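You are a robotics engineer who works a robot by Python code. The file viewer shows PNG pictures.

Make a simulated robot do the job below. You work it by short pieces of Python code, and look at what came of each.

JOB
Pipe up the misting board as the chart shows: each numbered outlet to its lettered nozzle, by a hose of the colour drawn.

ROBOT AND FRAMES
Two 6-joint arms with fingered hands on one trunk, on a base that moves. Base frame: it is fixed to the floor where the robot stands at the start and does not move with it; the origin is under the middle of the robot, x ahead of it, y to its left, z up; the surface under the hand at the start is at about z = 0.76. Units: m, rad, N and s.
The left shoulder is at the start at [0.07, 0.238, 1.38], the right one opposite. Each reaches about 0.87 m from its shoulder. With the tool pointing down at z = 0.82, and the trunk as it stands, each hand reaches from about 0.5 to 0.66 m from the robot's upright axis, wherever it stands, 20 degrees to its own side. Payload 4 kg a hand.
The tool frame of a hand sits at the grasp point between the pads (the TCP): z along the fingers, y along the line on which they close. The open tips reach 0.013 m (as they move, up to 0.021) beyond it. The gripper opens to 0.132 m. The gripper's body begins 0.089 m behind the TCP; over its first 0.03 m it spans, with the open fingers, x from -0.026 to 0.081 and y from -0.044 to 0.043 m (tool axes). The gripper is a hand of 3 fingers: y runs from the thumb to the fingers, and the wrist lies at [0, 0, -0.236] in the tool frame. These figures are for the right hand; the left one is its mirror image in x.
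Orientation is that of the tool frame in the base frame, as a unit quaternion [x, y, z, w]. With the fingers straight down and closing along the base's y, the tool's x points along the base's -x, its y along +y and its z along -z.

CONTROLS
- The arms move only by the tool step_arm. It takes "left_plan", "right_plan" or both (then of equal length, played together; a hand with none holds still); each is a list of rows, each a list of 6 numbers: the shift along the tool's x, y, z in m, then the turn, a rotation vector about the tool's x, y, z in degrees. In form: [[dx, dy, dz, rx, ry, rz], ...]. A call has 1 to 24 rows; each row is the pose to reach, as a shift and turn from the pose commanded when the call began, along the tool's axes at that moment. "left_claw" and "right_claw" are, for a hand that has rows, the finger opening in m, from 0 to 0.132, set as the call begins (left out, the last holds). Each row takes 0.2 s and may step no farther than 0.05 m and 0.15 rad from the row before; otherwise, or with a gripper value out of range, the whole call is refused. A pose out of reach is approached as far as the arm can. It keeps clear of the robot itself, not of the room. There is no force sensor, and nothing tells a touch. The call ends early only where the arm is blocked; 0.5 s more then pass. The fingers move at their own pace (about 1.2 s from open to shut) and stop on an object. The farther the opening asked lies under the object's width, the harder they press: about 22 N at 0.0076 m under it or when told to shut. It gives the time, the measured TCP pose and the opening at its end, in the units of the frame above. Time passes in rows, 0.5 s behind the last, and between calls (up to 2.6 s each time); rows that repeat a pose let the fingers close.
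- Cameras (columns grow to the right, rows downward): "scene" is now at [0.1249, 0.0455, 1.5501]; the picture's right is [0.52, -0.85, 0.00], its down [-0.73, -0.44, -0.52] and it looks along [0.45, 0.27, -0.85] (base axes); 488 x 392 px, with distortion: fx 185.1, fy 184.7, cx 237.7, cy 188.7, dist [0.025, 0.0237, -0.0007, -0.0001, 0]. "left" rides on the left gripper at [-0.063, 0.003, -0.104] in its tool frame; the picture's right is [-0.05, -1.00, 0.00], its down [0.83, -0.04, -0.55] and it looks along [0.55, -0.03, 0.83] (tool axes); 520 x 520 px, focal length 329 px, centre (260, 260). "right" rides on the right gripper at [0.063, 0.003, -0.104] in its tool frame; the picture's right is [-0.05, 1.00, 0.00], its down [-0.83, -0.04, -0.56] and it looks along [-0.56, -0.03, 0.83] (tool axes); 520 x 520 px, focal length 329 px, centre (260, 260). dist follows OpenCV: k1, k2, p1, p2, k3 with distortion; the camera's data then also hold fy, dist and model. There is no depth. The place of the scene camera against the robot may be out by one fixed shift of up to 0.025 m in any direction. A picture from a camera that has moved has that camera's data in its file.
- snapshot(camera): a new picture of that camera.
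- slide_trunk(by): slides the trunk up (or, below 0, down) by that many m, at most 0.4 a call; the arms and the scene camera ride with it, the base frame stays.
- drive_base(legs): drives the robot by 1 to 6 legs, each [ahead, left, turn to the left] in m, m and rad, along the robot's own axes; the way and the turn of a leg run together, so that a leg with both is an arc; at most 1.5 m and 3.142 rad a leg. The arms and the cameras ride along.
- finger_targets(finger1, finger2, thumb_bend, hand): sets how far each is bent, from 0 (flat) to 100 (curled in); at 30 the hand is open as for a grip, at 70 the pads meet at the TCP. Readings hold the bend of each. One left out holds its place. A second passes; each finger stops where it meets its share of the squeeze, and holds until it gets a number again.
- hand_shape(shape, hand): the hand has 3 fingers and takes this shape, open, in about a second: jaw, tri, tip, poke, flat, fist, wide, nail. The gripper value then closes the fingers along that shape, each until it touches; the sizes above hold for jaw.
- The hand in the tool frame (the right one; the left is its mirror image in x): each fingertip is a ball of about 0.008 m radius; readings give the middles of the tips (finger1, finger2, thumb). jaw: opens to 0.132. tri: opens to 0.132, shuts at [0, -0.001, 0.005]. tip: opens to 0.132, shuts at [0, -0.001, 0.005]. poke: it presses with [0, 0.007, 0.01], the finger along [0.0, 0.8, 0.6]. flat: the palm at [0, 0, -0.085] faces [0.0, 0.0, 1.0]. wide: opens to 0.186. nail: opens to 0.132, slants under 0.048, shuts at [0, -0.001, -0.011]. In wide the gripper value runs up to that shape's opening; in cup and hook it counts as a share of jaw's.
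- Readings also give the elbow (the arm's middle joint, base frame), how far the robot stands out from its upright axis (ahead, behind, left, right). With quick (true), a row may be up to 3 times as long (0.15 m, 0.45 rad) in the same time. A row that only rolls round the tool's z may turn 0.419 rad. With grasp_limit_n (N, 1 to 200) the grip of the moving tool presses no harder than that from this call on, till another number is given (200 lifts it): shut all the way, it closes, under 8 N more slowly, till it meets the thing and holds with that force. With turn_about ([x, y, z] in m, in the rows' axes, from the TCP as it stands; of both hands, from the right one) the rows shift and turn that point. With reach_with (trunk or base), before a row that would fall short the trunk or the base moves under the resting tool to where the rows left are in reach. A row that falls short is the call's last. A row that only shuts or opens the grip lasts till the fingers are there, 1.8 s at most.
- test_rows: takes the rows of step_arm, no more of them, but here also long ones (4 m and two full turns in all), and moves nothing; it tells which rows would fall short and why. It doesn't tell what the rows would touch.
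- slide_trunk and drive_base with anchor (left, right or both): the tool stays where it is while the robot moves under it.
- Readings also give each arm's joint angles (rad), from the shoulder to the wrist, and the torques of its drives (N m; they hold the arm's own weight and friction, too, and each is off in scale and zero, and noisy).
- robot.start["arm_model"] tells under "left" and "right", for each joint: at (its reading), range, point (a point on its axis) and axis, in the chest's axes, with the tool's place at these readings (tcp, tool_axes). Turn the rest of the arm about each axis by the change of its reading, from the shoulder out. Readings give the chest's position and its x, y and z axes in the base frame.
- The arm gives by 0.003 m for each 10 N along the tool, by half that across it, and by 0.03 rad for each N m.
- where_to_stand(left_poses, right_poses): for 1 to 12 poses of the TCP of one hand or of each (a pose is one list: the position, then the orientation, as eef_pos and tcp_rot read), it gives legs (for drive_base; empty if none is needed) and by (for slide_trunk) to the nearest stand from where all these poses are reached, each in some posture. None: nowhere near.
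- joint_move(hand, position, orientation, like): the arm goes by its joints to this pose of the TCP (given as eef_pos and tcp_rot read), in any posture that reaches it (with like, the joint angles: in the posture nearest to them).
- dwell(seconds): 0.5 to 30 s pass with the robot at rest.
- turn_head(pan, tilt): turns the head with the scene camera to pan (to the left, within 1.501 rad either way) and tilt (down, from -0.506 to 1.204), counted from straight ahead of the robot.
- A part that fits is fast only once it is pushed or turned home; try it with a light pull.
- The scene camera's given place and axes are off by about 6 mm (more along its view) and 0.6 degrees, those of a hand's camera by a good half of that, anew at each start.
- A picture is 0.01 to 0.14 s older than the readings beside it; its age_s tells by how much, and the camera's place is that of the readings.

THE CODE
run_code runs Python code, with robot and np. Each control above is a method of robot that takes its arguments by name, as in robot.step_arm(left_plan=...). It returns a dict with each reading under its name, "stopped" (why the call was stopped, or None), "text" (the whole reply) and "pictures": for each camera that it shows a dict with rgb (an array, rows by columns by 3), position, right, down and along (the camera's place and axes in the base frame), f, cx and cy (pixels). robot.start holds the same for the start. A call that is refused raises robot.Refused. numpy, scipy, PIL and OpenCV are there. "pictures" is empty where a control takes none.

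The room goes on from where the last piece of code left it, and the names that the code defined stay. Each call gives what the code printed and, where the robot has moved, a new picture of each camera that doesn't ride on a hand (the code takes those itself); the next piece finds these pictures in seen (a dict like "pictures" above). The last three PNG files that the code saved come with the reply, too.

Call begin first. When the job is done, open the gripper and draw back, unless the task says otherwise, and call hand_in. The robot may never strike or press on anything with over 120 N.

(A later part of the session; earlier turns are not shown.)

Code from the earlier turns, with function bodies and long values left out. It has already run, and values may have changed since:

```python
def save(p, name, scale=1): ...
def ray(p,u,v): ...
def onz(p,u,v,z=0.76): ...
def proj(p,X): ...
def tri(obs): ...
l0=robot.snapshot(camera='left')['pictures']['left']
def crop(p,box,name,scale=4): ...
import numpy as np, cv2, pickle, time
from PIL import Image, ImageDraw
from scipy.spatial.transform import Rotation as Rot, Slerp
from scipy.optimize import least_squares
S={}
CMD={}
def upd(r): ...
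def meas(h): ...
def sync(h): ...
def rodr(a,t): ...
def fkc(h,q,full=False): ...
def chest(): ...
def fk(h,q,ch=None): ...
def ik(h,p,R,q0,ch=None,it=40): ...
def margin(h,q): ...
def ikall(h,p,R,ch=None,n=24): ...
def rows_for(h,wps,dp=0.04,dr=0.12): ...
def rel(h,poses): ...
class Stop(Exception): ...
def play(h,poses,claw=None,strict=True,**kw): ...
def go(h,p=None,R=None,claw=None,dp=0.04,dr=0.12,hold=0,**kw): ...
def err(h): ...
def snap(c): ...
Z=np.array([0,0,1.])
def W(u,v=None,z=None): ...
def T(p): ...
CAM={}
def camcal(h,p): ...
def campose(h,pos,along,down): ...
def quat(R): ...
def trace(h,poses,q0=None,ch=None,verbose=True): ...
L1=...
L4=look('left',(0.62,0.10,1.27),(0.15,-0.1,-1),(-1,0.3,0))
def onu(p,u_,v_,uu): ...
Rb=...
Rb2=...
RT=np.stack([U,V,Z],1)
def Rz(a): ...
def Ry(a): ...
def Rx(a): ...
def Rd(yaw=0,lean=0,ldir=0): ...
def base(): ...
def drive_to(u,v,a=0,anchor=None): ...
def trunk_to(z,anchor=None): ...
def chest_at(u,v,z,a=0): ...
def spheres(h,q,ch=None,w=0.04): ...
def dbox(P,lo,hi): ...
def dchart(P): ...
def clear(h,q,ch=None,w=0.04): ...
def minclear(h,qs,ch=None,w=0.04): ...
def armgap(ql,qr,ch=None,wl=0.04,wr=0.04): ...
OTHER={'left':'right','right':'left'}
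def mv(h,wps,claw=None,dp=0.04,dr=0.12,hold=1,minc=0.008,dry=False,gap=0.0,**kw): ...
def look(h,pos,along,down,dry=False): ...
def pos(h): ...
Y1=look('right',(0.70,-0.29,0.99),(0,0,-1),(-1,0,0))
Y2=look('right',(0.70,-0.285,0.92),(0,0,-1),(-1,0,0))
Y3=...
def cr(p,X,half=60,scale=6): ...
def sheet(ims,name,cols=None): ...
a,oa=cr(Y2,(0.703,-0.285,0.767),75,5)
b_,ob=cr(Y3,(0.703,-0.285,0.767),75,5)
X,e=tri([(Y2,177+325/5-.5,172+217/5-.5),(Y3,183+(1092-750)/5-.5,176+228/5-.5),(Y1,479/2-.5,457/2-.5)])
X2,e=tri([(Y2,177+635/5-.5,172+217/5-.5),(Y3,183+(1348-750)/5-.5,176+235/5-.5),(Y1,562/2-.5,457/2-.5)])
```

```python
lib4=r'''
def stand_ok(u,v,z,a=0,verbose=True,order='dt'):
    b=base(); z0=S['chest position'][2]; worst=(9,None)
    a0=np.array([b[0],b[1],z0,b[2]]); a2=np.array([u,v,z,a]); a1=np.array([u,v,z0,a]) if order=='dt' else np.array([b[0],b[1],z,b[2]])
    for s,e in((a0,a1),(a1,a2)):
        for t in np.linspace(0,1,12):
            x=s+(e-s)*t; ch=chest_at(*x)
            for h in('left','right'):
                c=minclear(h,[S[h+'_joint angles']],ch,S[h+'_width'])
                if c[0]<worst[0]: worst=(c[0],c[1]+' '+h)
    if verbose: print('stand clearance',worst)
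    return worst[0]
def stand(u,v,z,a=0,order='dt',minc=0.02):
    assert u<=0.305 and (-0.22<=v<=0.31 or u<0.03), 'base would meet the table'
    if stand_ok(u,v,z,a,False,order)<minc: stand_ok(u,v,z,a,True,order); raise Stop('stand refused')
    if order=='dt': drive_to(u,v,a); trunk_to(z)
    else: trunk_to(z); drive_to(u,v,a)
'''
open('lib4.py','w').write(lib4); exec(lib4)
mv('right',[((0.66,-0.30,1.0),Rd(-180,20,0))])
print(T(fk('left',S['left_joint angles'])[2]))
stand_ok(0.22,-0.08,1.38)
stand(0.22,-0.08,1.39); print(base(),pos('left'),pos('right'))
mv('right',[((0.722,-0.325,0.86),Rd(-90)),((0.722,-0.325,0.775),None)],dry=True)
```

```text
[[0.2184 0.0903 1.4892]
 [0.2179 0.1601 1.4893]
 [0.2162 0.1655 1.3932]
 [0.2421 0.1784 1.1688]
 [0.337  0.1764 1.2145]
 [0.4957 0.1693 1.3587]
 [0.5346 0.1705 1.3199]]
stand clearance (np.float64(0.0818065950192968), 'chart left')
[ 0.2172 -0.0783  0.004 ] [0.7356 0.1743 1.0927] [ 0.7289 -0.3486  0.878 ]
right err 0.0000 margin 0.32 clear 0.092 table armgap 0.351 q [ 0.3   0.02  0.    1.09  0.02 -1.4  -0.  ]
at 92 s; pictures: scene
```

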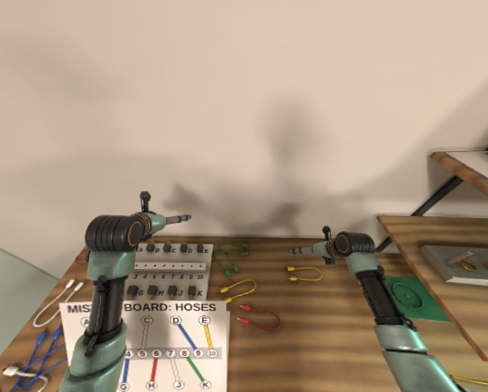

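```python
mv('right',[((0.72,-0.333,0.86),Rd(-90))],claw=0.022)
mv('right',[((0.72,-0.333,0.80),None)],hold=2)
print(err('right'),S['right_width'],S['right_fingertips'])
def mark(p,pts,scale=2,col=(255,0,255),box=None,r=3):
    im=Image.fromarray(p['rgb']); x0=y0=0
    if box: im=im.crop(box); x0,y0=box[:2]
    im=im.resize((int(im.width*scale),int(im.height*scale)),Image.BICUBIC); d=ImageDraw.Draw(im)
    for X in pts:
        x,y=(proj(p,X)[0]+0.5-[x0,y0])*scale; d.line([x-r,y,x+r,y],fill=col); d.line([x,y-r,x,y+r],fill=col)
    return im
def tips(h):
    p,R=meas(h); return [p+R@np.array(t) for t in S[h+'_fingertips']]
P=snap('right'); mark(P,tips('right')+[X,X2],2.5,box=(100,60,420,400),r=6).save('a.png')
```

```text
(array([ 2.4,  1.1, -1.2]), array([-0.07, -0.09,  0.07])) 0.0218 [[0.0116, 0.018, 0.0052], [-0.0127, 0.0178, 0.005], [-0.0008, -0.0192, 0.0048]]
at 97 s; pictures: scene, a.png
```

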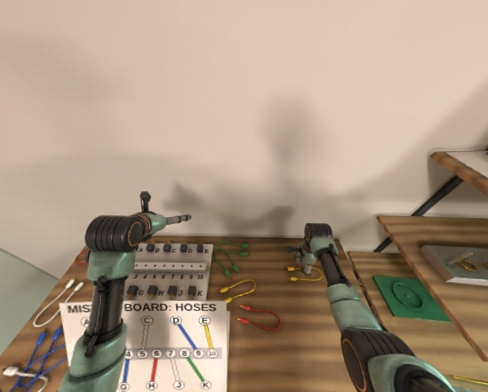

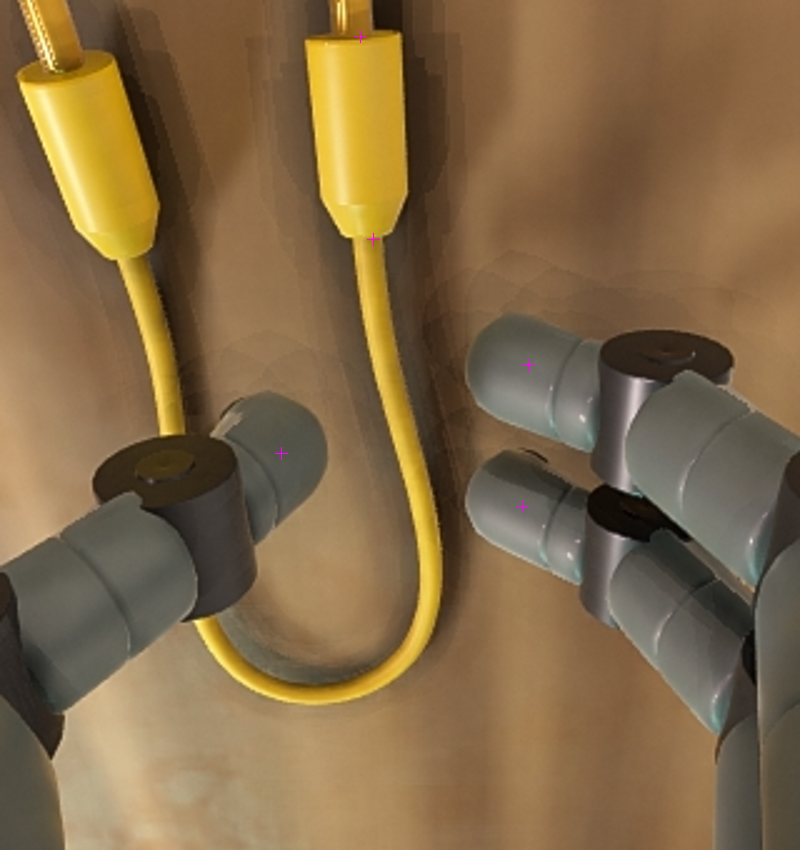

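```python
def fine(h,p,R=None,n=2,tol=0.0004,**kw):
    """close the loop on the measured pose"""
    p=np.array(p,float)
    for i in range(n):
        e=p-pos(h)
        if np.linalg.norm(e)<tol: break
        mv(h,[(T(CMD[h][0])+e,None)],dp=0.01,**kw)
mv('right',[((0.718,-0.333,0.785),None)],dp=0.01)
fine('right',(0.7195,-0.333,0.7755),n=1); print(pos('right'))
go('right',claw=0.001,hold=2,grasp_limit_n=15); print(S['right_width'],S['right_fingertips'])
P0=snap('right')
mv('right',[(T(CMD['right'][0])+[0,0,0.05],None)],dp=0.01); P1=snap('right'); print(S['right_width'])
sheet([mark(P0,[],1.5),mark(P1,[],1.5)],'a.png')
```

```text
[ 0.7186 -0.3316  0.7764]
0.0 [[0.0118, 0.0042, 0.0057], [-0.0123, 0.0037, 0.0064], [-0.0006, -0.0067, 0.0054]]
0.0
at 103 s; pictures: scene, a.png
```

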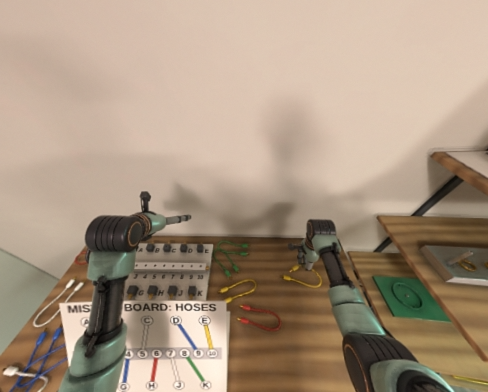

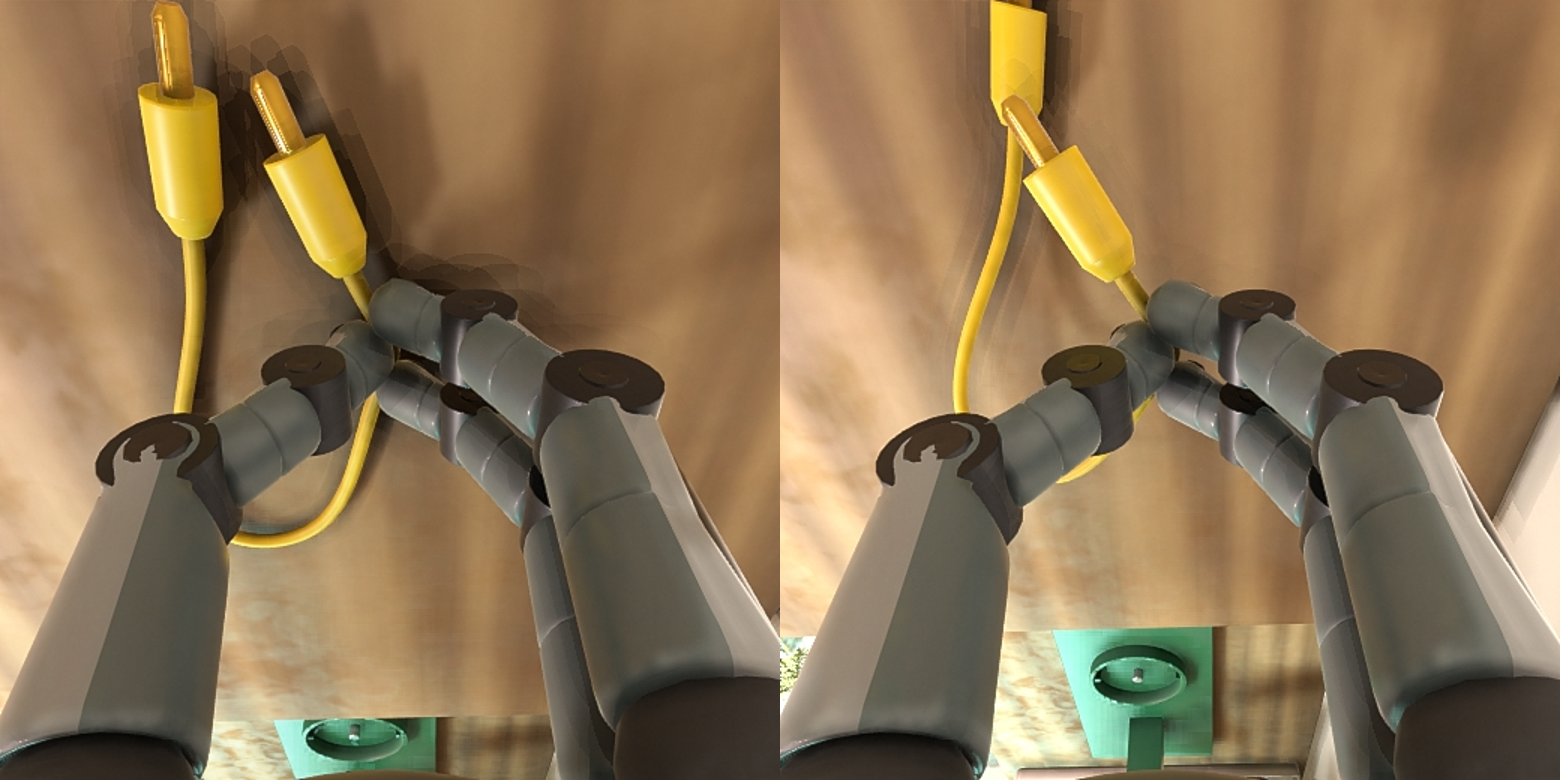

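```python
mv('right',[((0.70,-0.333,0.93),None)],dp=0.015)
ok=mv('left',[((0.72,0.10,1.08),Rd(45,35,-45)),((0.72,0.0,0.98),Rd(90,40,-90))],dry=True)
if ok:
    mv('left',[((0.72,0.10,1.08),Rd(45,35,-45)),((0.72,0.0,0.98),Rd(90,40,-90))])
    PL=snap('left'); P1=snap('right')
    sheet([mark(PL,[],1.5).rotate(180),mark(P1,[],1.5)],'a.png')
```

```text
left err 0.1007 margin 0.00 clear 0.002 chart armgap 0.237 q [ 0.3  -0.03  0.    1.58  0.69 -1.81  3.  ]
at 104 s; pictures: scene
```

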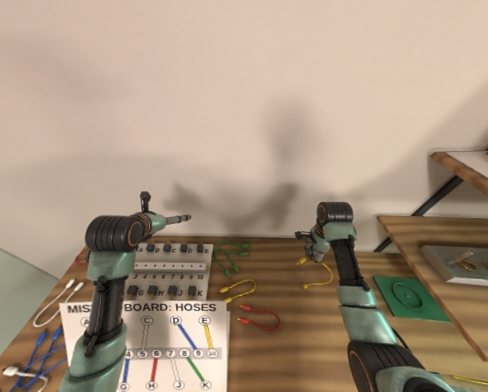

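```python
lib5=r'''
def pathcheck(h,wps,w=None,q0=None,start=None,ch=None,other=True,dp=0.04,dr=0.15):
    keep=CMD[h]
    if start is not None: CMD[h]=start
    ps=rows_for(h,wps,dp,dr); CMD[h]=keep
    q=np.array(S[h+'_joint angles'] if q0 is None else q0,float); w=S[h+'_width'] if w is None else w
    o=OTHER[h]; B=spheres(o,S[o+'_joint angles'],ch,S[o+'_width']) if other else None; cm=9;mm=9;gm=9
    for p,R in ps:
        qn,e=ik(h,p,R,q,ch,it=15)
        if e>1e-3 or np.abs(qn-q).max()>0.6: return None
        q=qn; mm=min(mm,margin(h,q)); cm=min(cm,min(clear(h,q,ch,w).values()))
        if other:
            A=spheres(h,q,ch,w); gm=min(gm,(np.linalg.norm(A[:,None,:3]-B[None,:,:3],axis=2)-A[:,None,3]-B[None,:,3]).min())
    return dict(q=q,margin=mm,clear=cm,gap=gm)
def findview(h,target,azs,els,dists,rolls=range(0,360,30),minc=0.02,off=0.0,best=1):
    """camera sits at azimuth az (0=+u,90=+v), elevation el from target"""
    out=[];q0=np.array(S[h+'_joint angles'])
    for d in dists:
      for el in els:
        for az in azs:
          n=Rz(az)@Ry(-el)@np.array([1.,0,0]); c=np.array(target)+d*n; dn0=-Z+n*n[2] if el<89 else Rz(az)@np.array([1.,0,0])
          for ro in rolls:
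            dn=Rot.from_rotvec(-n*np.radians(ro)).apply(dn0); dn/=np.linalg.norm(dn)
            p,R=campose(h,W(c),W(-n+dn*off),W(dn)); q,e=ik(h,p,R,q0,it=25)
            if e>1e-3 or margin(h,q)<0.08 or min(clear(h,q,None,S[h+'_width']).values())<minc: continue
            r=pathcheck(h,[(p,R)])
            if r and r['margin']>0.03 and r['clear']>min(minc,min(clear(h,q0,None,S[h+'_width']).values())-0.002) and r['gap']>0.012:
                out.append(dict(p=T(p),R=R,az=az,el=el,d=d,roll=ro,**r))
                if len(out)>=best: return out
    return out
'''
open('lib5.py','w').write(lib5); exec(lib5)
t0=time.time()
vs=findview('left',(0.70,-0.32,0.87),[90,110,70],[15,25,35],[0.35,0.42],best=4)
for v in vs: print({k:v[k] for k in v if k!='R'})
print(time.time()-t0)
if vs:
    mv('left',[(vs[0]['p'],vs[0]['R'])])
    PL=snap('left'); P1=snap('right')
    sheet([mark(PL,[],1.5).rotate(-vs[0]['roll']),mark(P1,[],1.5)],'a.png')
```

```text
{'p': array([ 0.7035, -0.0475,  0.9948]), 'az': 90, 'el': 25, 'd': 0.42, 'roll': 240, 'q': array([-0.1248, -0.2669,  0.    ,  1.981 ,  0.5108, -1.3423,  2.2435]), 'margin': np.float64(0.1344808605137458), 'clear': np.float64(0.035570197078352), 'gap': np.float64(0.1627266357230796)}
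{'p': array([ 0.7953, -0.064 ,  0.9935]), 'az': 70, 'el': 25, 'd': 0.42, 'roll': 210, 'q': array([ 0.5026, -0.1928,  0.    ,  1.3141,  0.4855, -1.6709,  2.5412]), 'margin': np.float64(0.1888662607072349), 'clear': np.float64(0.033193472691618604), 'gap': np.float64(0.19030727435896186)}
{'p': array([ 0.7877, -0.0894,  1.0403]), 'az': 70, 'el': 35, 'd': 0.42, 'roll': 240, 'q': array([ 0.3462, -0.294 ,  0.    ,  1.6185,  0.4241, -1.6016,  2.081 ]), 'margin': np.float64(0.10745518039957913), 'clear': np.float64(0.03006676252582991), 'gap': np.float64(0.14340620358070785)}
2.940662384033203
at 107 s; pictures: scene, a.png
```

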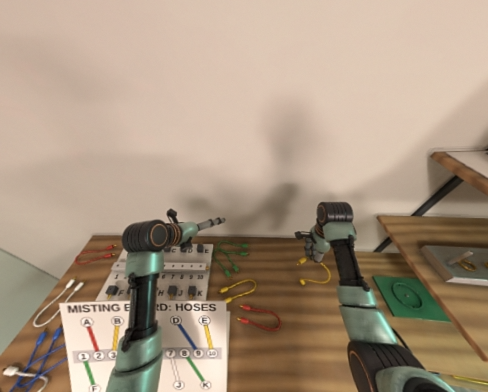

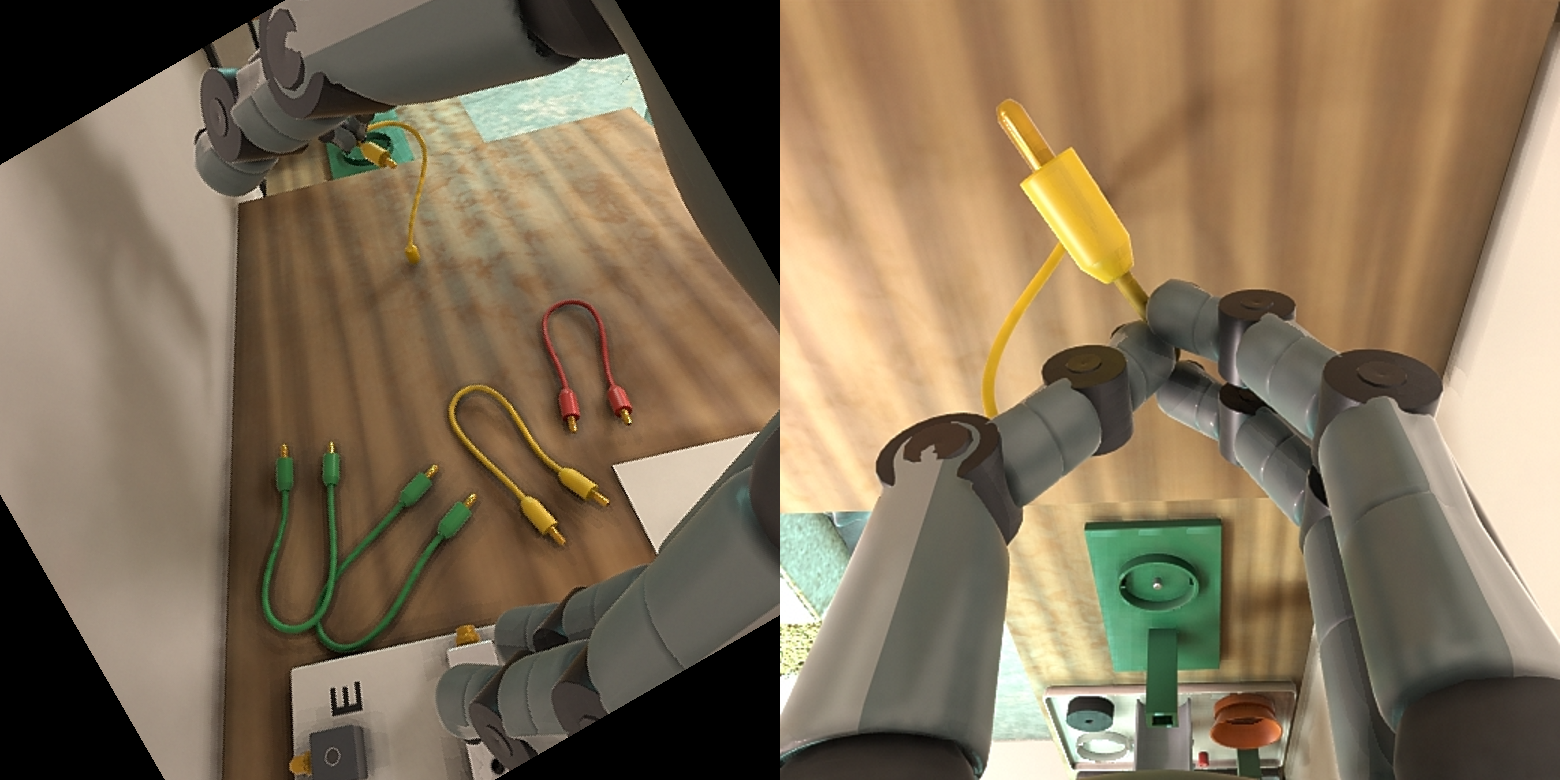

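```python
upd(robot.hand_shape(shape='wide',hand='left'))
wp=[((0.72,-0.333,0.96),Rd(-45,10,0)),((0.76,-0.333,0.97),Rd(0,45,0)),((0.79,-0.333,0.97),Rd(0,80,0))]
if mv('right',wp,dry=True):
    mv('right',wp,dp=0.02,dr=0.08,hold=4)
    PL=snap('left'); P1=snap('right')
    sheet([mark(PL,[],1.5).rotate(-vs[0]['roll']),mark(P1,[],1.5)],'a.png')
```

```text
right err 0.0000 margin 0.10 clear 0.099 wall armgap 0.213 q [-0.23  0.06  0.    1.7  -0.16 -0.07 -1.34]
at 116 s; pictures: scene, a.png
```

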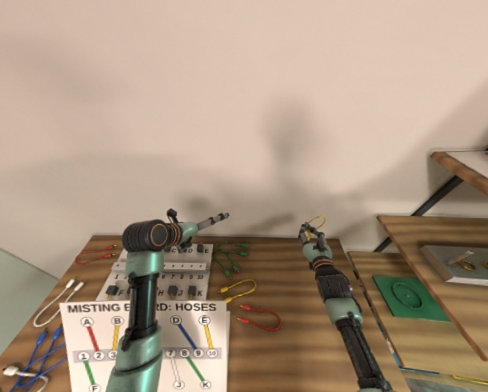

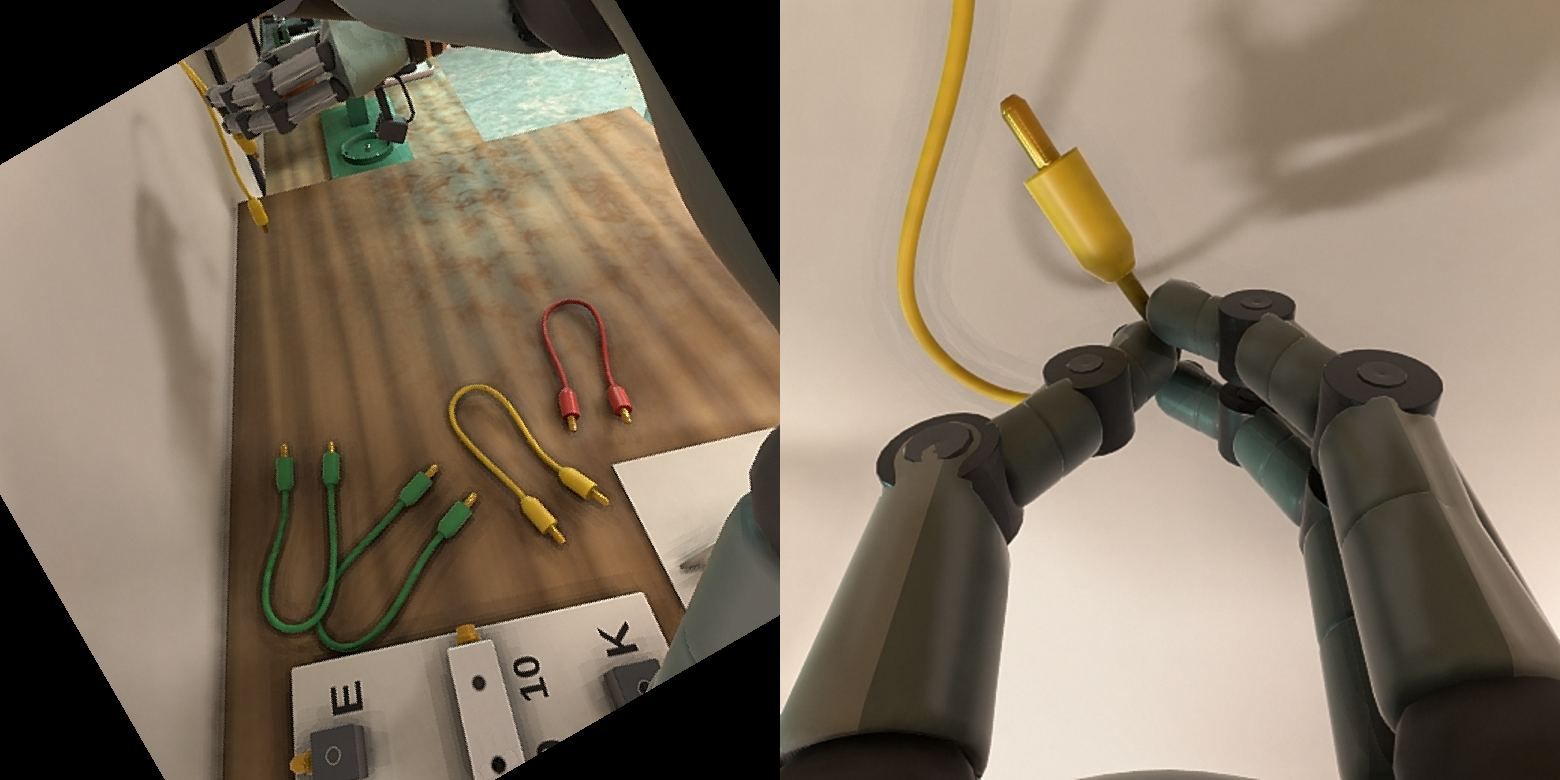

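```python
def onv(p,u_,v_,vv):
    o,d=ray(p,u_,v_); o=T(o);d=T(d); return o+d*(vv-o[1])/d[1]
fR=T(onz(L4,667/2,655/2,0.764)); fL=T(tri([(L1,415/2.5,900/2.5),(l0,305/2,62/2)])[0]); print(fR,fL,T(onz(PL,0,0,0.76)))
print('TR',onv(L4,892/2,781/2,fR[1]),'TL',onv(l0,58/2,262/2,fL[1]), T(onz(l0,58/2,262/2,1.03)),T(onz(l0,58/2,262/2,1.04)))
for z in (1.02,1.03,1.04,1.05): print(z,T(onz(L1,650/2.5,1226/2.5,z)),T(onz(l0,560/2,132/2,z)),T(onz(L4,600/2,884/2,z)))
print('bottom',T(onz(l0,418/2,405/2,0.762)))
print('rib foot',T(onz(L1,555/2.5,915/2.5,0.765)),T(onz(L1,967/2.5,905/2.5,0.765)))
SOCK={}
for i in range(10): SOCK[str(i+1)]=np.array([0.7075,0.4385-0.0383*i,0.80])
for n,a in dict(zip('1 10 A E F K'.split(),[(306,657),(903,647),(342,507),(863,498),(337,813),(877,803)])).items(): print(n,T(onz(L1,a[0]/2.5-.3,a[1]/2.5-.3,0.80)))
print('wall',T(onz(L1,650/2.5,394/2.5,0.76)),T(onz(Y1,260,7,0.76)))
```

```text
[ 0.5619 -0.0355  0.764 ] [0.5603 0.3872 0.7542] [0.8578 0.1755 0.76  ]
TR [ 0.5224 -0.0355  1.0235] TL [0.5178 0.3872 1.0167] [0.5188 0.3778 1.03  ] [0.5195 0.3708 1.04  ]
1.02 [0.5196 0.242  1.02  ] [0.5188 0.2744 1.02  ] [0.5219 0.0789 1.02  ]
1.03 [0.5253 0.2418 1.03  ] [0.5195 0.2748 1.03  ] [0.5257 0.0794 1.03  ]
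1.04 [0.5309 0.2417 1.04  ] [0.5201 0.2752 1.04  ] [0.5295 0.0799 1.04  ]
1.05 [0.5365 0.2416 1.05  ] [0.5208 0.2756 1.05  ] [0.5334 0.0805 1.05  ]
bottom [0.3676 0.3851 0.762 ]
rib foot [0.5523 0.2995 0.765 ] [0.5546 0.052  0.765 ]
1 [0.7075 0.4389 0.8   ]
10 [0.7078 0.0944 0.8   ]
A [0.7957 0.42   0.8   ]
E [0.796  0.1139 0.8   ]
F [0.6184 0.419  0.8   ]
K [0.6194 0.1132 0.8   ]
wall [0.8779 0.2374 0.76  ] [ 0.8759 -0.2956  0.76  ]
at 116 s; pictures: none, as the robot has not moved
```

```python
lib6=r'''
CH_B=np.array([0.366,0.76]);CH_T=np.array([0.521,1.023]);CH_V=(-0.038,0.389)
def clear(h,q,ch=None,w=0.04):
    A=spheres(h,q,ch,w); P=A[:,:3]; r=A[:,3]; arm=A[:,4]<=4
    return {'chart':(dchart(P)-r).min(),'wall':(0.88-P[:,0]-r).min(),
         'table':(dbox(P,(0.29,-0.55,0.7),(0.91,0.67,0.76))-r)[arm].min(),
         'board':(dbox(P,(0.585,0.05,0.7),(0.83,0.47,0.80))-r)[arm].min(),
         'shelf':(dbox(P,(0.44,-2,0.7),(0.91,-0.62,1.7))-r).min()}
def Rg(h,ldir,phi): return Rd(ldir if h=='right' else ldir+180,phi,ldir)
QN={'right':np.array([0.4,0.1,0,1.0,0,-1.3,0.]),'left':np.array([0.4,0.1,0,1.0,0,-1.3,0.])}
def iknat(h,p,R,ch):
    best=None
    for q7 in(0,2.2,-2.2):
        q0=QN[h].copy(); q0[6]=q7; q,e=ik(h,p,R,q0,ch,it=25)
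        if e<5e-4 and q[5]<0.3 and abs(q[4])<1.7: return q
    return None
SOCK={}
for i in range(10): SOCK[str(i+1)]=np.array([0.7076,0.4389-0.03828*i,0.80])
for i,n in enumerate('ABCDE'): SOCK[n]=np.array([0.7958,0.4198-0.0765*i,0.80])
for i,n in enumerate('FGHJK'): SOCK[n]=np.array([0.6190,0.4194-0.0765*i,0.80])
'''
open('lib6.py','w').write(lib6); exec(lib6)
t0=time.time()
s=SOCK['H']+[0,0,0.015]
for h in ['right']:
  for phi in (0,15,25,35):
    for ld in (90,120,150,60):
      best=[]
      R=Rg(h,ld,phi); wr=s-0.236*T(R[:,2])
      for bu in (0.1,0.15,0.2,0.25,0.30):
        for cz in (1.39,1.44,1.48):
          for dv in (0.0,):
            ch=chest_at(bu,wr[1]+0.238+dv,cz); q=iknat(h,W(s),R,ch)
            if q is None: continue
            best.append((round(min(clear(h,q,ch,0.02).values()),3),round(margin(h,q),2),round(q[3],2),bu,cz))
      best.sort(reverse=True); print(h,phi,ld,[tuple(map(float,x)) for x in best[:3]])
print(time.time()-t0)
```

```text
right 0 90 []
right 0 120 [(0.025, 0.38, 0.64, 0.1, 1.48), (0.016, 0.38, 0.99, 0.15, 1.48), (0.012, 0.38, 1.54, 0.3, 1.48)]
right 0 150 [(0.024, 0.4, 0.64, 0.1, 1.48), (0.016, 0.4, 0.99, 0.15, 1.48), (0.012, 0.4, 1.54, 0.3, 1.48)]
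right 0 60 [(0.024, 0.39, 0.64, 0.1, 1.48), (0.016, 0.38, 0.99, 0.15, 1.48), (0.012, 0.38, 1.55, 0.3, 1.48)]
right 15 90 []
right 15 120 [(0.028, 0.4, 0.74, 0.15, 1.48), (0.024, 0.4, 0.61, 0.1, 1.44), (0.018, 0.4, 1.05, 0.2, 1.48)]
right 15 150 [(0.049, 0.4, 0.51, 0.15, 1.48), (0.029, 0.4, 0.93, 0.2, 1.48), (0.021, 0.4, 1.17, 0.25, 1.48)]
right 15 60 [(0.004, 0.27, 0.82, 0.1, 1.48), (-0.001, 0.29, 1.58, 0.3, 1.48), (-0.001, 0.29, 1.1, 0.15, 1.48)]
right 25 90 [(0.021, 0.17, 0.27, 0.1, 1.48), (0.005, 0.04, 0.85, 0.15, 1.48), (-0.0, 0.01, 1.11, 0.2, 1.48)]
right 25 120 [(0.051, 0.24, 0.27, 0.15, 1.48), (0.023, 0.4, 0.85, 0.2, 1.48), (0.014, 0.4, 1.11, 0.25, 1.48)]
right 25 150 [(0.063, 0.06, 0.09, 0.15, 1.44), (0.056, 0.4, 0.54, 0.2, 1.48), (0.034, 0.4, 0.93, 0.25, 1.48)]
right 25 60 [(-0.017, 0.16, 0.85, 0.1, 1.48), (-0.019, 0.19, 1.56, 0.3, 1.48), (-0.02, 0.2, 1.45, 0.25, 1.48)]
right 35 90 [(-0.004, 0.18, 0.68, 0.15, 1.48), (-0.01, 0.13, 0.61, 0.1, 1.44), (-0.012, 0.12, 0.99, 0.2, 1.48)]
right 35 120 [(0.047, 0.04, 0.07, 0.15, 1.44), (0.038, 0.4, 0.5, 0.2, 1.48), (0.018, 0.4, 0.9, 0.25, 1.48)]
right 35 150 [(0.047, 0.4, 0.5, 0.25, 1.48), (0.047, 0.02, 0.05, 0.2, 1.44), (0.028, 0.35, 0.9, 0.3, 1.48)]
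right 35 60 [(-0.041, 0.11, 1.68, 0.3, 1.44), (-0.041, 0.05, 1.25, 0.2, 1.48), (-0.041, 0.04, 1.39, 0.25, 1.48)]
2.315162181854248
at 116 s; pictures: none, as the robot has not moved
```

```python
for p in [Y1,Y2,Y3,P,P0,P1,Rb,Rb2]:
    t,R=p['tcp']; Rc=np.stack([p['right'],p['down'],p['along']],1)
    print(R.T@(p['position']-t)*1000,np.degrees(Rot.from_matrix(CAM['right'][1].T@R.T@Rc).as_rotvec()))
for i in range(3):
    upd(robot.dwell(seconds=0.5)); p=snap('right'); print(S['right_eef_pos'],p['position'],S['right_joint angles'],S['chest position'])
mv('right',[((0.74,-0.36,1.0),Rd(0,70,0))],dp=0.02)
mv('left',[((0.70,0.15,1.10),Rd(0,40,0))])
stand(0.20,0.05,1.48,order='td'); print(base(),pos('left'),pos('right'))
```

```text
[  63.3985    4.1429 -104.2772] [ 0.069  -0.0638 -0.1774]
[  62.1008    4.1708 -105.6253] [ 0.1749 -0.0269 -0.1094]
[  62.2274    5.0703 -103.6016] [ 0.1249 -0.0521 -0.0813]
[  61.4535    2.3321 -103.3952] [ 0.1257 -0.0009 -0.0137]
[  61.9869    3.4115 -103.0947] [ 0.1453  0.0574 -0.0862]
[  62.739     1.8564 -105.5166] [ 0.006   0.096  -0.0022]
[  63.441     4.2615 -103.0869] [ 0.0679  0.1277 -0.0764]
[  62.2204    4.6714 -104.0318] [-0.0627  0.002  -0.1738]
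[0.851, -0.1129, 0.9681] [ 0.7394 -0.1407  0.9252] [-0.236, 0.065, 0.0, 1.703, -0.173, -0.077, -1.328] [0.2343, -0.0164, 1.3912]
[0.851, -0.1129, 0.9681] [ 0.7394 -0.1408  0.9251] [-0.236, 0.065, 0.0, 1.703, -0.173, -0.077, -1.328] [0.2343, -0.0164, 1.3912]
[0.851, -0.1129, 0.9681] [ 0.7394 -0.1408  0.9251] [-0.236, 0.065, 0.0, 1.703, -0.173, -0.077, -1.328] [0.2343, -0.0164, 1.3912]
[0.2034 0.0495 0.002 ] [0.6998 0.1794 1.1259] [ 0.7234 -0.2308  1.0883]
at 124 s; pictures: scene
```

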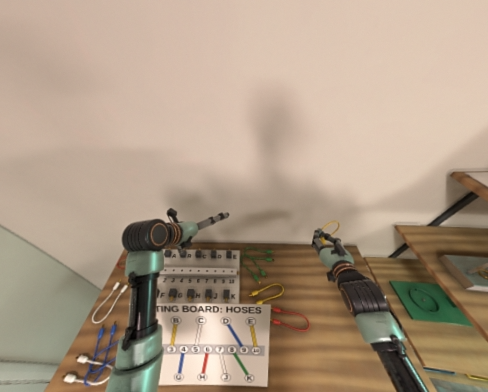

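```python
CALV={'left':[],'right':[]}
cands=[((0.72,0.27,0.80),a,e,d,ro) for a,e,d,ro in [(180,85,0.36,0),(180,70,0.34,0),(90,65,0.33,270),(-90,70,0.33,90),(0,80,0.36,180),(135,75,0.30,330),(-135,75,0.30,30),(180,88,0.27,0)]]
for tg,az,el,d,ro in cands:
    vs=findview('left',tg,[az],[el],[d,d+0.04],rolls=[ro,ro+20,ro-20,ro+45,ro-45,ro+90,ro-90])
    if not vs: print('none',az,el); continue
    mv('left',[(vs[0]['p'],vs[0]['R'])],hold=3); CALV['left'].append(snap('left')); print(az,el,vs[0]['roll'],vs[0]['d'],vs[0]['q'].round(2))
sheet([mark(p,[W(s) for s in SOCK.values()],1) for p in CALV['left']],'a.png',cols=3)
```

```text
180 85 0 0.36 [-0.17 -0.1   0.    2.04 -0.07 -1.19  1.46]
180 70 0 0.34 [-0.5  -0.09  0.    2.04 -0.01 -0.61  1.43]
90 65 270 0.33 [-0.07  0.48  0.    1.65  0.9  -0.97  1.55]
-90 70 135 0.33 [ 0.05 -0.26  0.    1.74 -0.16 -1.39  0.61]
0 80 180 0.36 [ 0.2  -0.07  0.    1.72 -0.06 -1.5   1.5 ]
135 75 330 0.3 [-0.27  0.29  0.    1.81  0.64 -0.77  1.2 ]
-135 75 50 0.3 [-0.29 -0.3   0.    1.85 -0.33 -0.77  1.3 ]
180 88 0 0.27 [-0.11 -0.07  0.    1.72 -0.05 -0.99  1.5 ]
at 140 s; pictures: scene, a.png
```

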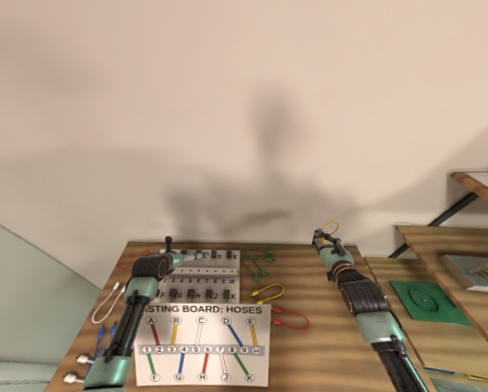

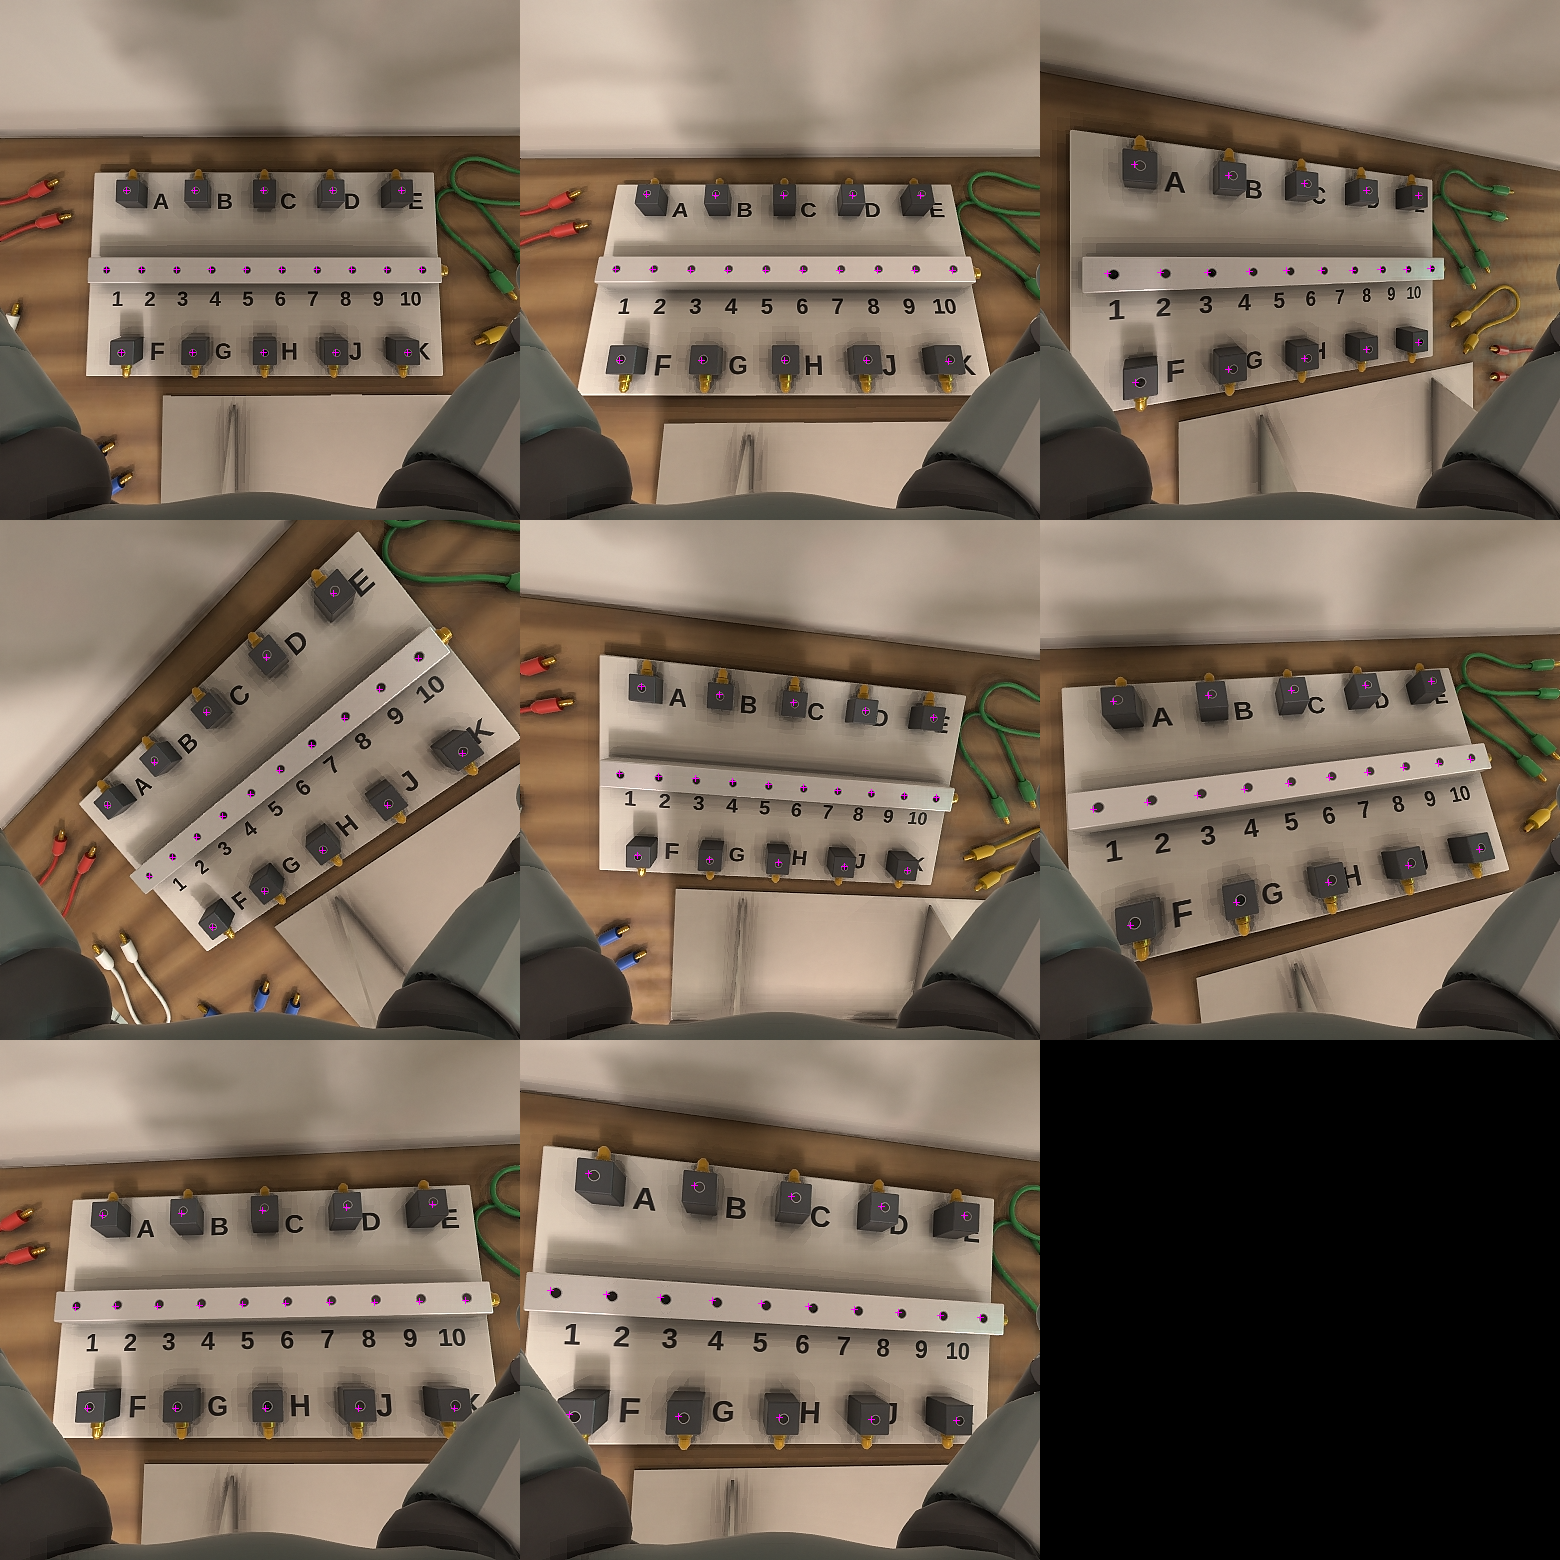

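```python
lib7=r'''
def patch(p,c,half=0.012,res=0.0002,gray=True):
    n=int(round(half/res)); g=np.arange(-n,n+1)*res; A,B=np.meshgrid(g,g,indexing='ij')
    P=np.stack([c[0]-A,c[1]-B,np.full_like(A,c[2])],-1).reshape(-1,3)@RT.T
    uv=proj(p,P).reshape(2*n+1,2*n+1,2).astype(np.float32)
    im=p['rgb'].astype(np.float32); im=im.mean(2) if gray else im
    return cv2.remap(im,uv[...,0],uv[...,1],cv2.INTER_CUBIC,borderValue=0)
def findhole(p,name,c=None,srch=0.005):
    c=SOCK[name] if c is None else c; res=0.0002; m=30
    g=np.arange(-m,m+1)*res; r=np.hypot(*np.meshgrid(g,g))
    if name.isdigit(): t=1/(1+np.exp(-(r-0.0038)/0.0003))
    else: t=np.exp(-((r-0.0041)/0.0006)**2)
    im=patch(p,c,m*res+srch,res); sc=cv2.matchTemplate(im,t.astype(np.float32),cv2.TM_CCOEFF_NORMED)
    i,j=np.unravel_index(sc.argmax(),sc.shape); n=(sc.shape[0]-1)/2
    if not(0<i<sc.shape[0]-1 and 0<j<sc.shape[1]-1): return None,0
    di=(sc[i-1,j]-sc[i+1,j])/(2*(sc[i-1,j]-2*sc[i,j]+sc[i+1,j])); dj=(sc[i,j-1]-sc[i,j+1])/(2*(sc[i,j-1]-2*sc[i,j]+sc[i,j+1]))
    return np.array([c[0]-(i+di-n)*res,c[1]-(j+dj-n)*res,c[2]]),float(sc[i,j])
def corr(p,x):
    q=dict(p); Rc=np.stack([p['right'],p['down'],p['along']],1); Rc=Rot.from_matrix(Rc).as_matrix()
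    q['position']=np.array(p['position'])+Rc@x[:3]; Rn=Rc@Rot.from_rotvec(x[3:6]).as_matrix()
    q['right'],q['down'],q['along']=Rn.T; q['f']=p['f']*(1+x[6]); q['cx']=q['cy']=259.5
    return q
'''
open('lib7.py','w').write(lib7); exec(lib7)
names=list(SOCK)
def collect(h):
    obs=[]
    for k,p in enumerate(CALV[h]):
        for n in names:
            uv=proj(p,W(SOCK[n]))[0]
            if not(12<uv[0]<508 and 12<uv[1]<508): continue
            X,s=findhole(p,n)
            if s>(0.75 if n.isdigit() else 0.45): obs.append((h,k,names.index(n),proj(p,W(X))[0],s))
    return obs
OBS=collect('left'); print(len(OBS))
def ba(OBS,hands):
    def f(x):
        Xs=x[:60].reshape(20,3); r=[]; cams={}
        for h,k,i,uv,s in OBS:
            if (h,k) not in cams:
                o=60+7*hands.index(h); cams[h,k]=corr(CALV[h][k],x[o:o+7])
            r.append(proj(cams[h,k],W(Xs[i]))[0]-uv)
        pr=[x[60+7*j:67+7*j]/np.array([.004,.004,.004,.007,.007,.007,.002])*0.2 for j in range(len(hands))]
        return np.r_[np.concatenate(r),np.concatenate(pr)]
    x0=np.r_[np.array([SOCK[n] for n in names]).ravel(),np.zeros(7*len(hands))]
    s=least_squares(f,x0,loss='soft_l1',f_scale=0.3,x_scale=0.001); r=s.fun[:2*len(OBS)].reshape(-1,2)
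    print('rms',np.sqrt((r**2).mean()),'max',np.abs(r).max())
    for key in sorted(set((o[0],o[1]) for o in OBS)): print(key,r[[ (o[0],o[1])==key for o in OBS]].mean(0).round(2),end='; ')
    return s.x
x=ba(OBS,['left']); print(); print(x[60:]); print(dict(zip(names,x[:60].reshape(20,3).round(4).tolist())))
p=CALV['left'][-1]
sheet([Image.fromarray(np.clip(patch(p,SOCK[n],0.02,0.0001,False),0,255).astype(np.uint8)) for n in ['5','C','H']],'a.png')
```

```text
160
rms 0.5664808064169098 max 2.04927025736788
('left', 0) [-0.12 -0.22]; ('left', 1) [ 0.07 -0.27]; ('left', 2) [-0.13  0.12]; ('left', 3) [-0.1  -0.01]; ('left', 4) [0.62 0.08]; ('left', 5) [0.41 0.2 ]; ('left', 6) [-0.01  1.73]; ('left', 7) [-0.6  -0.69]; 
[-0.0021  0.0013 -0.0099  0.0015  0.0129  0.0103  0.0017]
{'1': [0.7071, 0.4365, 0.8049], '2': [0.7068, 0.3977, 0.8051], '3': [0.7064, 0.359, 0.8053], '4': [0.7061, 0.3203, 0.8056], '5': [0.7057, 0.2817, 0.8058], '6': [0.7054, 0.243, 0.8061], '7': [0.7051, 0.2043, 0.8063], '8': [0.7047, 0.1656, 0.8065], '9': [0.7044, 0.1269, 0.8067], '10': [0.7041, 0.0882, 0.8069], 'A': [0.7966, 0.4164, 0.8049], 'B': [0.7959, 0.3388, 0.8054], 'C': [0.7952, 0.2614, 0.806], 'D': [0.7944, 0.1843, 0.8068], 'E': [0.7937, 0.1071, 0.8075], 'F': [0.6174, 0.4178, 0.8051], 'G': [0.6167, 0.3405, 0.8055], 'H': [0.6159, 0.2632, 0.8058], 'J': [0.6152, 0.1857, 0.8059], 'K': [0.6144, 0.1082, 0.8063]}
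at 140 s; pictures: a.png
```

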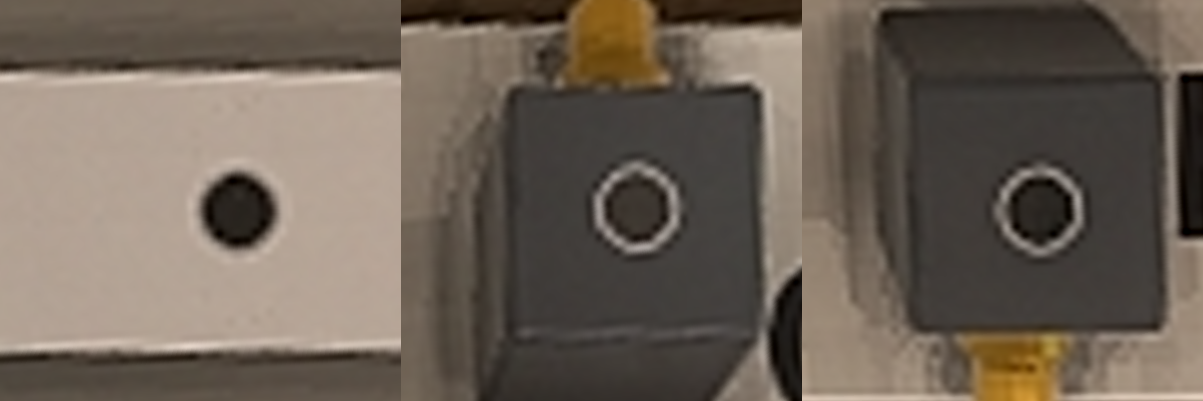

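```python
def boardpts(b):
    u0,v0,z0,a,pitch,d=b; L=[]
    for i in range(10): L.append((0,(4.5-i)*pitch))
    for i in range(5): L.append((d,(4-2*i)*pitch))
    for i in range(5): L.append((-d,(4-2*i)*pitch))
    L=np.array(L); c,s=np.cos(a),np.sin(a)
    return np.stack([u0+c*L[:,0]-s*L[:,1],v0+s*L[:,0]+c*L[:,1],np.full(20,z0)],1)
def ba2(OBS,hands,sp=0.001,sr=0.0015):
    keys=sorted(set((o[0],o[1]) for o in OBS)); G={k:[o for o in OBS if (o[0],o[1])==k] for k in keys}; nh=6+6*len(hands)
    def f(x):
        Xs=boardpts(x[:6])@RT.T; r=[]
        for j,(h,k) in enumerate(keys):
            o=6+6*hands.index(h); c=corr(CALV[h][k],np.r_[x[o:o+6]+x[nh+6*j:nh+6*j+6],0])
            r.append((proj(c,Xs[[g[2] for g in G[h,k]]])-np.array([g[3] for g in G[h,k]])).ravel()/0.15)
        return np.r_[np.concatenate(r),x[6:nh]/np.tile([.003,.003,.004,.006,.006,.006],len(hands)),x[nh:]/np.tile([sp]*3+[sr]*3,len(keys))]
    x0=np.r_[0.707,0.266,0.80,0,0.0383,0.0885,np.zeros(6*len(hands)+6*len(keys))]
    s=least_squares(f,x0,x_scale=0.001); print('rms px',np.sqrt((s.fun[:2*len(OBS)]**2).mean())*0.15)
    cov=np.linalg.inv(s.jac.T@s.jac); print('board',s.x[:6].round(5),np.sqrt(np.diag(cov))[:6].round(5))
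    for j,h in enumerate(hands): print(h,(s.x[6+6*j:12+6*j]*1000).round(1),(np.sqrt(np.diag(cov))[6+6*j:12+6*j]*1000).round(1))
    print((s.x[nh:].reshape(-1,6)*1000).round(1))
    return s.x
x=ba2(OBS,['left'])
for p in CALV['left']:
    t,R=p['tcp']; Rc=np.stack([p['right'],p['down'],p['along']],1)
    print((Rc.T@(p['position']-t-R@np.array([-0.063,0.003,-0.104]))*1000).round(1),(Rot.from_matrix(CAM['left'][1].T@R.T@Rc).as_rotvec()*1000).round(1),p['age_s'])
```

```text
rms px 0.03244813290679143
board [ 0.7064  0.2627  0.8049 -0.006   0.0382  0.0885] [0.0013 0.0011 0.0015 0.0023 0.0003 0.0008]
left [-0.2  0.2 -4.3 -0.1  6.2  7.6] [1.2 1.2 2.9 0.7 0.6 2.3]
[[-0.1 -0.1  0.6  0.9  0.7 -0.7]
 [ 0.3 -0.2  0.3 -0.2  0.  -0.2]
 [-0.  -0.1  0.2  0.  -0.8  0.2]
 [-0.3 -0.1 -0.2  0.1  0.2  0.3]
 [ 0.5 -0.4  0.3 -0.2  1.4 -0.3]
 [ 0.2  0.3 -0.2  0.3 -0.6 -0.8]
 [ 0.1  1.2 -0.7 -0.8 -0.4  0.8]
 [-0.8 -0.7 -0.5 -0.1 -0.2  1.2]]
[-1.1 -0.6 -0.6] [-3.1 -3.2  1.8] 0.018
[-1.3 -0.1  0.8] [-0.5 -3.4  2.8] 0.048
[ 0.   0.8 -0.2] [ 2.  -2.9  1. ] 0.027
[-1.4  0.4  1.5] [-1.5 -0.8 -0.4] 0.021
[-1.3 -0.   0.1] [ 2.1 -2.1  2.6] 0.032
[-1.2  0.6  0.9] [-2.2 -0.5  6. ] 0.028
[-0.8 -2.   0.3] [-0.4  1.   2.8] 0.042
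[1.1 0.9 2.6] [-0.  -3.6 -0.2] 0.022
at 140 s; pictures: none, as the robot has not moved
```

```python
BOARD=x[:6].copy(); SOCK=dict(zip(names,boardpts(BOARD)))
XC={'left':x[6:12].copy(),'right':np.zeros(6)}
lib8=r'''
NOM={'left':np.array([-0.063,0.003,-0.104]),'right':np.array([0.063,0.003,-0.104])}
def _nomR(h):
    s=1 if h=='right' else -1
    a=np.array([-0.555*s,-0.029,0.831]);a/=np.linalg.norm(a); r=np.array([-0.052,0.9987*s,0.0]); r-=a*(r@a); r/=np.linalg.norm(r)
    return np.stack([r,np.cross(a,r),a],1)
NOMR={h:_nomR(h) for h in NOM}
def snap(c):
    p=robot.snapshot(camera=c)['pictures'][c]
    if c=='scene': return p
    Rc=Rot.from_matrix(np.stack([p['right'],p['down'],p['along']],1)).as_matrix()
    R=Rc@NOMR[c].T; t=np.array(p['position'])-R@NOM[c]
    q=corr(p,np.r_[XC[c],0]); q['raw']=p; q['tool']=(t,R); q['tcp']=meas(c); q['hand']=c; q['cmd']=CMD[c]; q['tips']=np.array(S[c+'_fingertips'])
    return q
def setcam():
    for h in NOM: CAM[h]=(NOM[h]+NOMR[h]@XC[h][:3],NOMR[h]@Rot.from_rotvec(XC[h][3:]).as_matrix())
'''
open('lib8.py','w').write(lib8); exec(lib8)
for h,L in (('left',CALV['left']+[L1,L4,PL]),('right',[Y1,Y2,Y3,P,P0,P1,Rb,Rb2])):
    Rs=[p['tcp'][1].T@np.stack([p['right'],p['down'],p['along']],1) for p in L]; m=Rot.from_matrix(np.array(Rs)).mean().as_matrix()
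    print(h,Rot.from_matrix(NOMR[h].T@m).as_rotvec()*1000, np.mean([p['tcp'][1].T@(p['position']-p['tcp'][0]) for p in L],0))
setcam()
mv('left',[((0.68,0.33,1.10),Rd(0,30,0))])
upd(robot.hand_shape(shape='jaw',hand='left'))
wp=[((0.72,-0.15,1.13),Rd(40,70,40)),((0.70,-0.03,1.14),Rd(80,70,80))]
if mv('right',wp,dry=True): mv('right',wp,dp=0.02,dr=0.08)
wl=[((0.69,0.28,1.08),Rd(40,25,-20)),((0.72,0.20,1.07),Rg('left',-115,30))]
mv('left',wl,dry=True,claw=0.06)
wl2=[((0.69,0.28,1.08),Rd(-80,20,0)),((0.69,0.28,1.08),Rd(-160,20,0)),((0.70,0.20,1.07),Rg('left',-65,30))]
mv('left',wl2,dry=True,claw=0.06)
```

```text
left [ 1.0979 -0.0024  0.412 ] [-0.0626  0.0039 -0.1033]
right [ 1.2819  0.575  -1.7983] [ 0.0624  0.0037 -0.1041]
right err 0.0000 margin 0.16 clear 0.140 wall armgap 0.301 q [ 0.14  0.21  0.    1.67  1.39 -1.47 -2.84]
left err 0.0094 margin 0.00 clear 0.054 wall armgap 0.206 q [ 0.53  0.03  0.    1.32  0.56 -2.01  2.88]
left err 0.0000 margin 0.24 clear 0.096 chart armgap 0.179 q [ 0.16  0.06  0.    1.85  0.54 -1.74 -2.55]
at 148 s; pictures: scene
```

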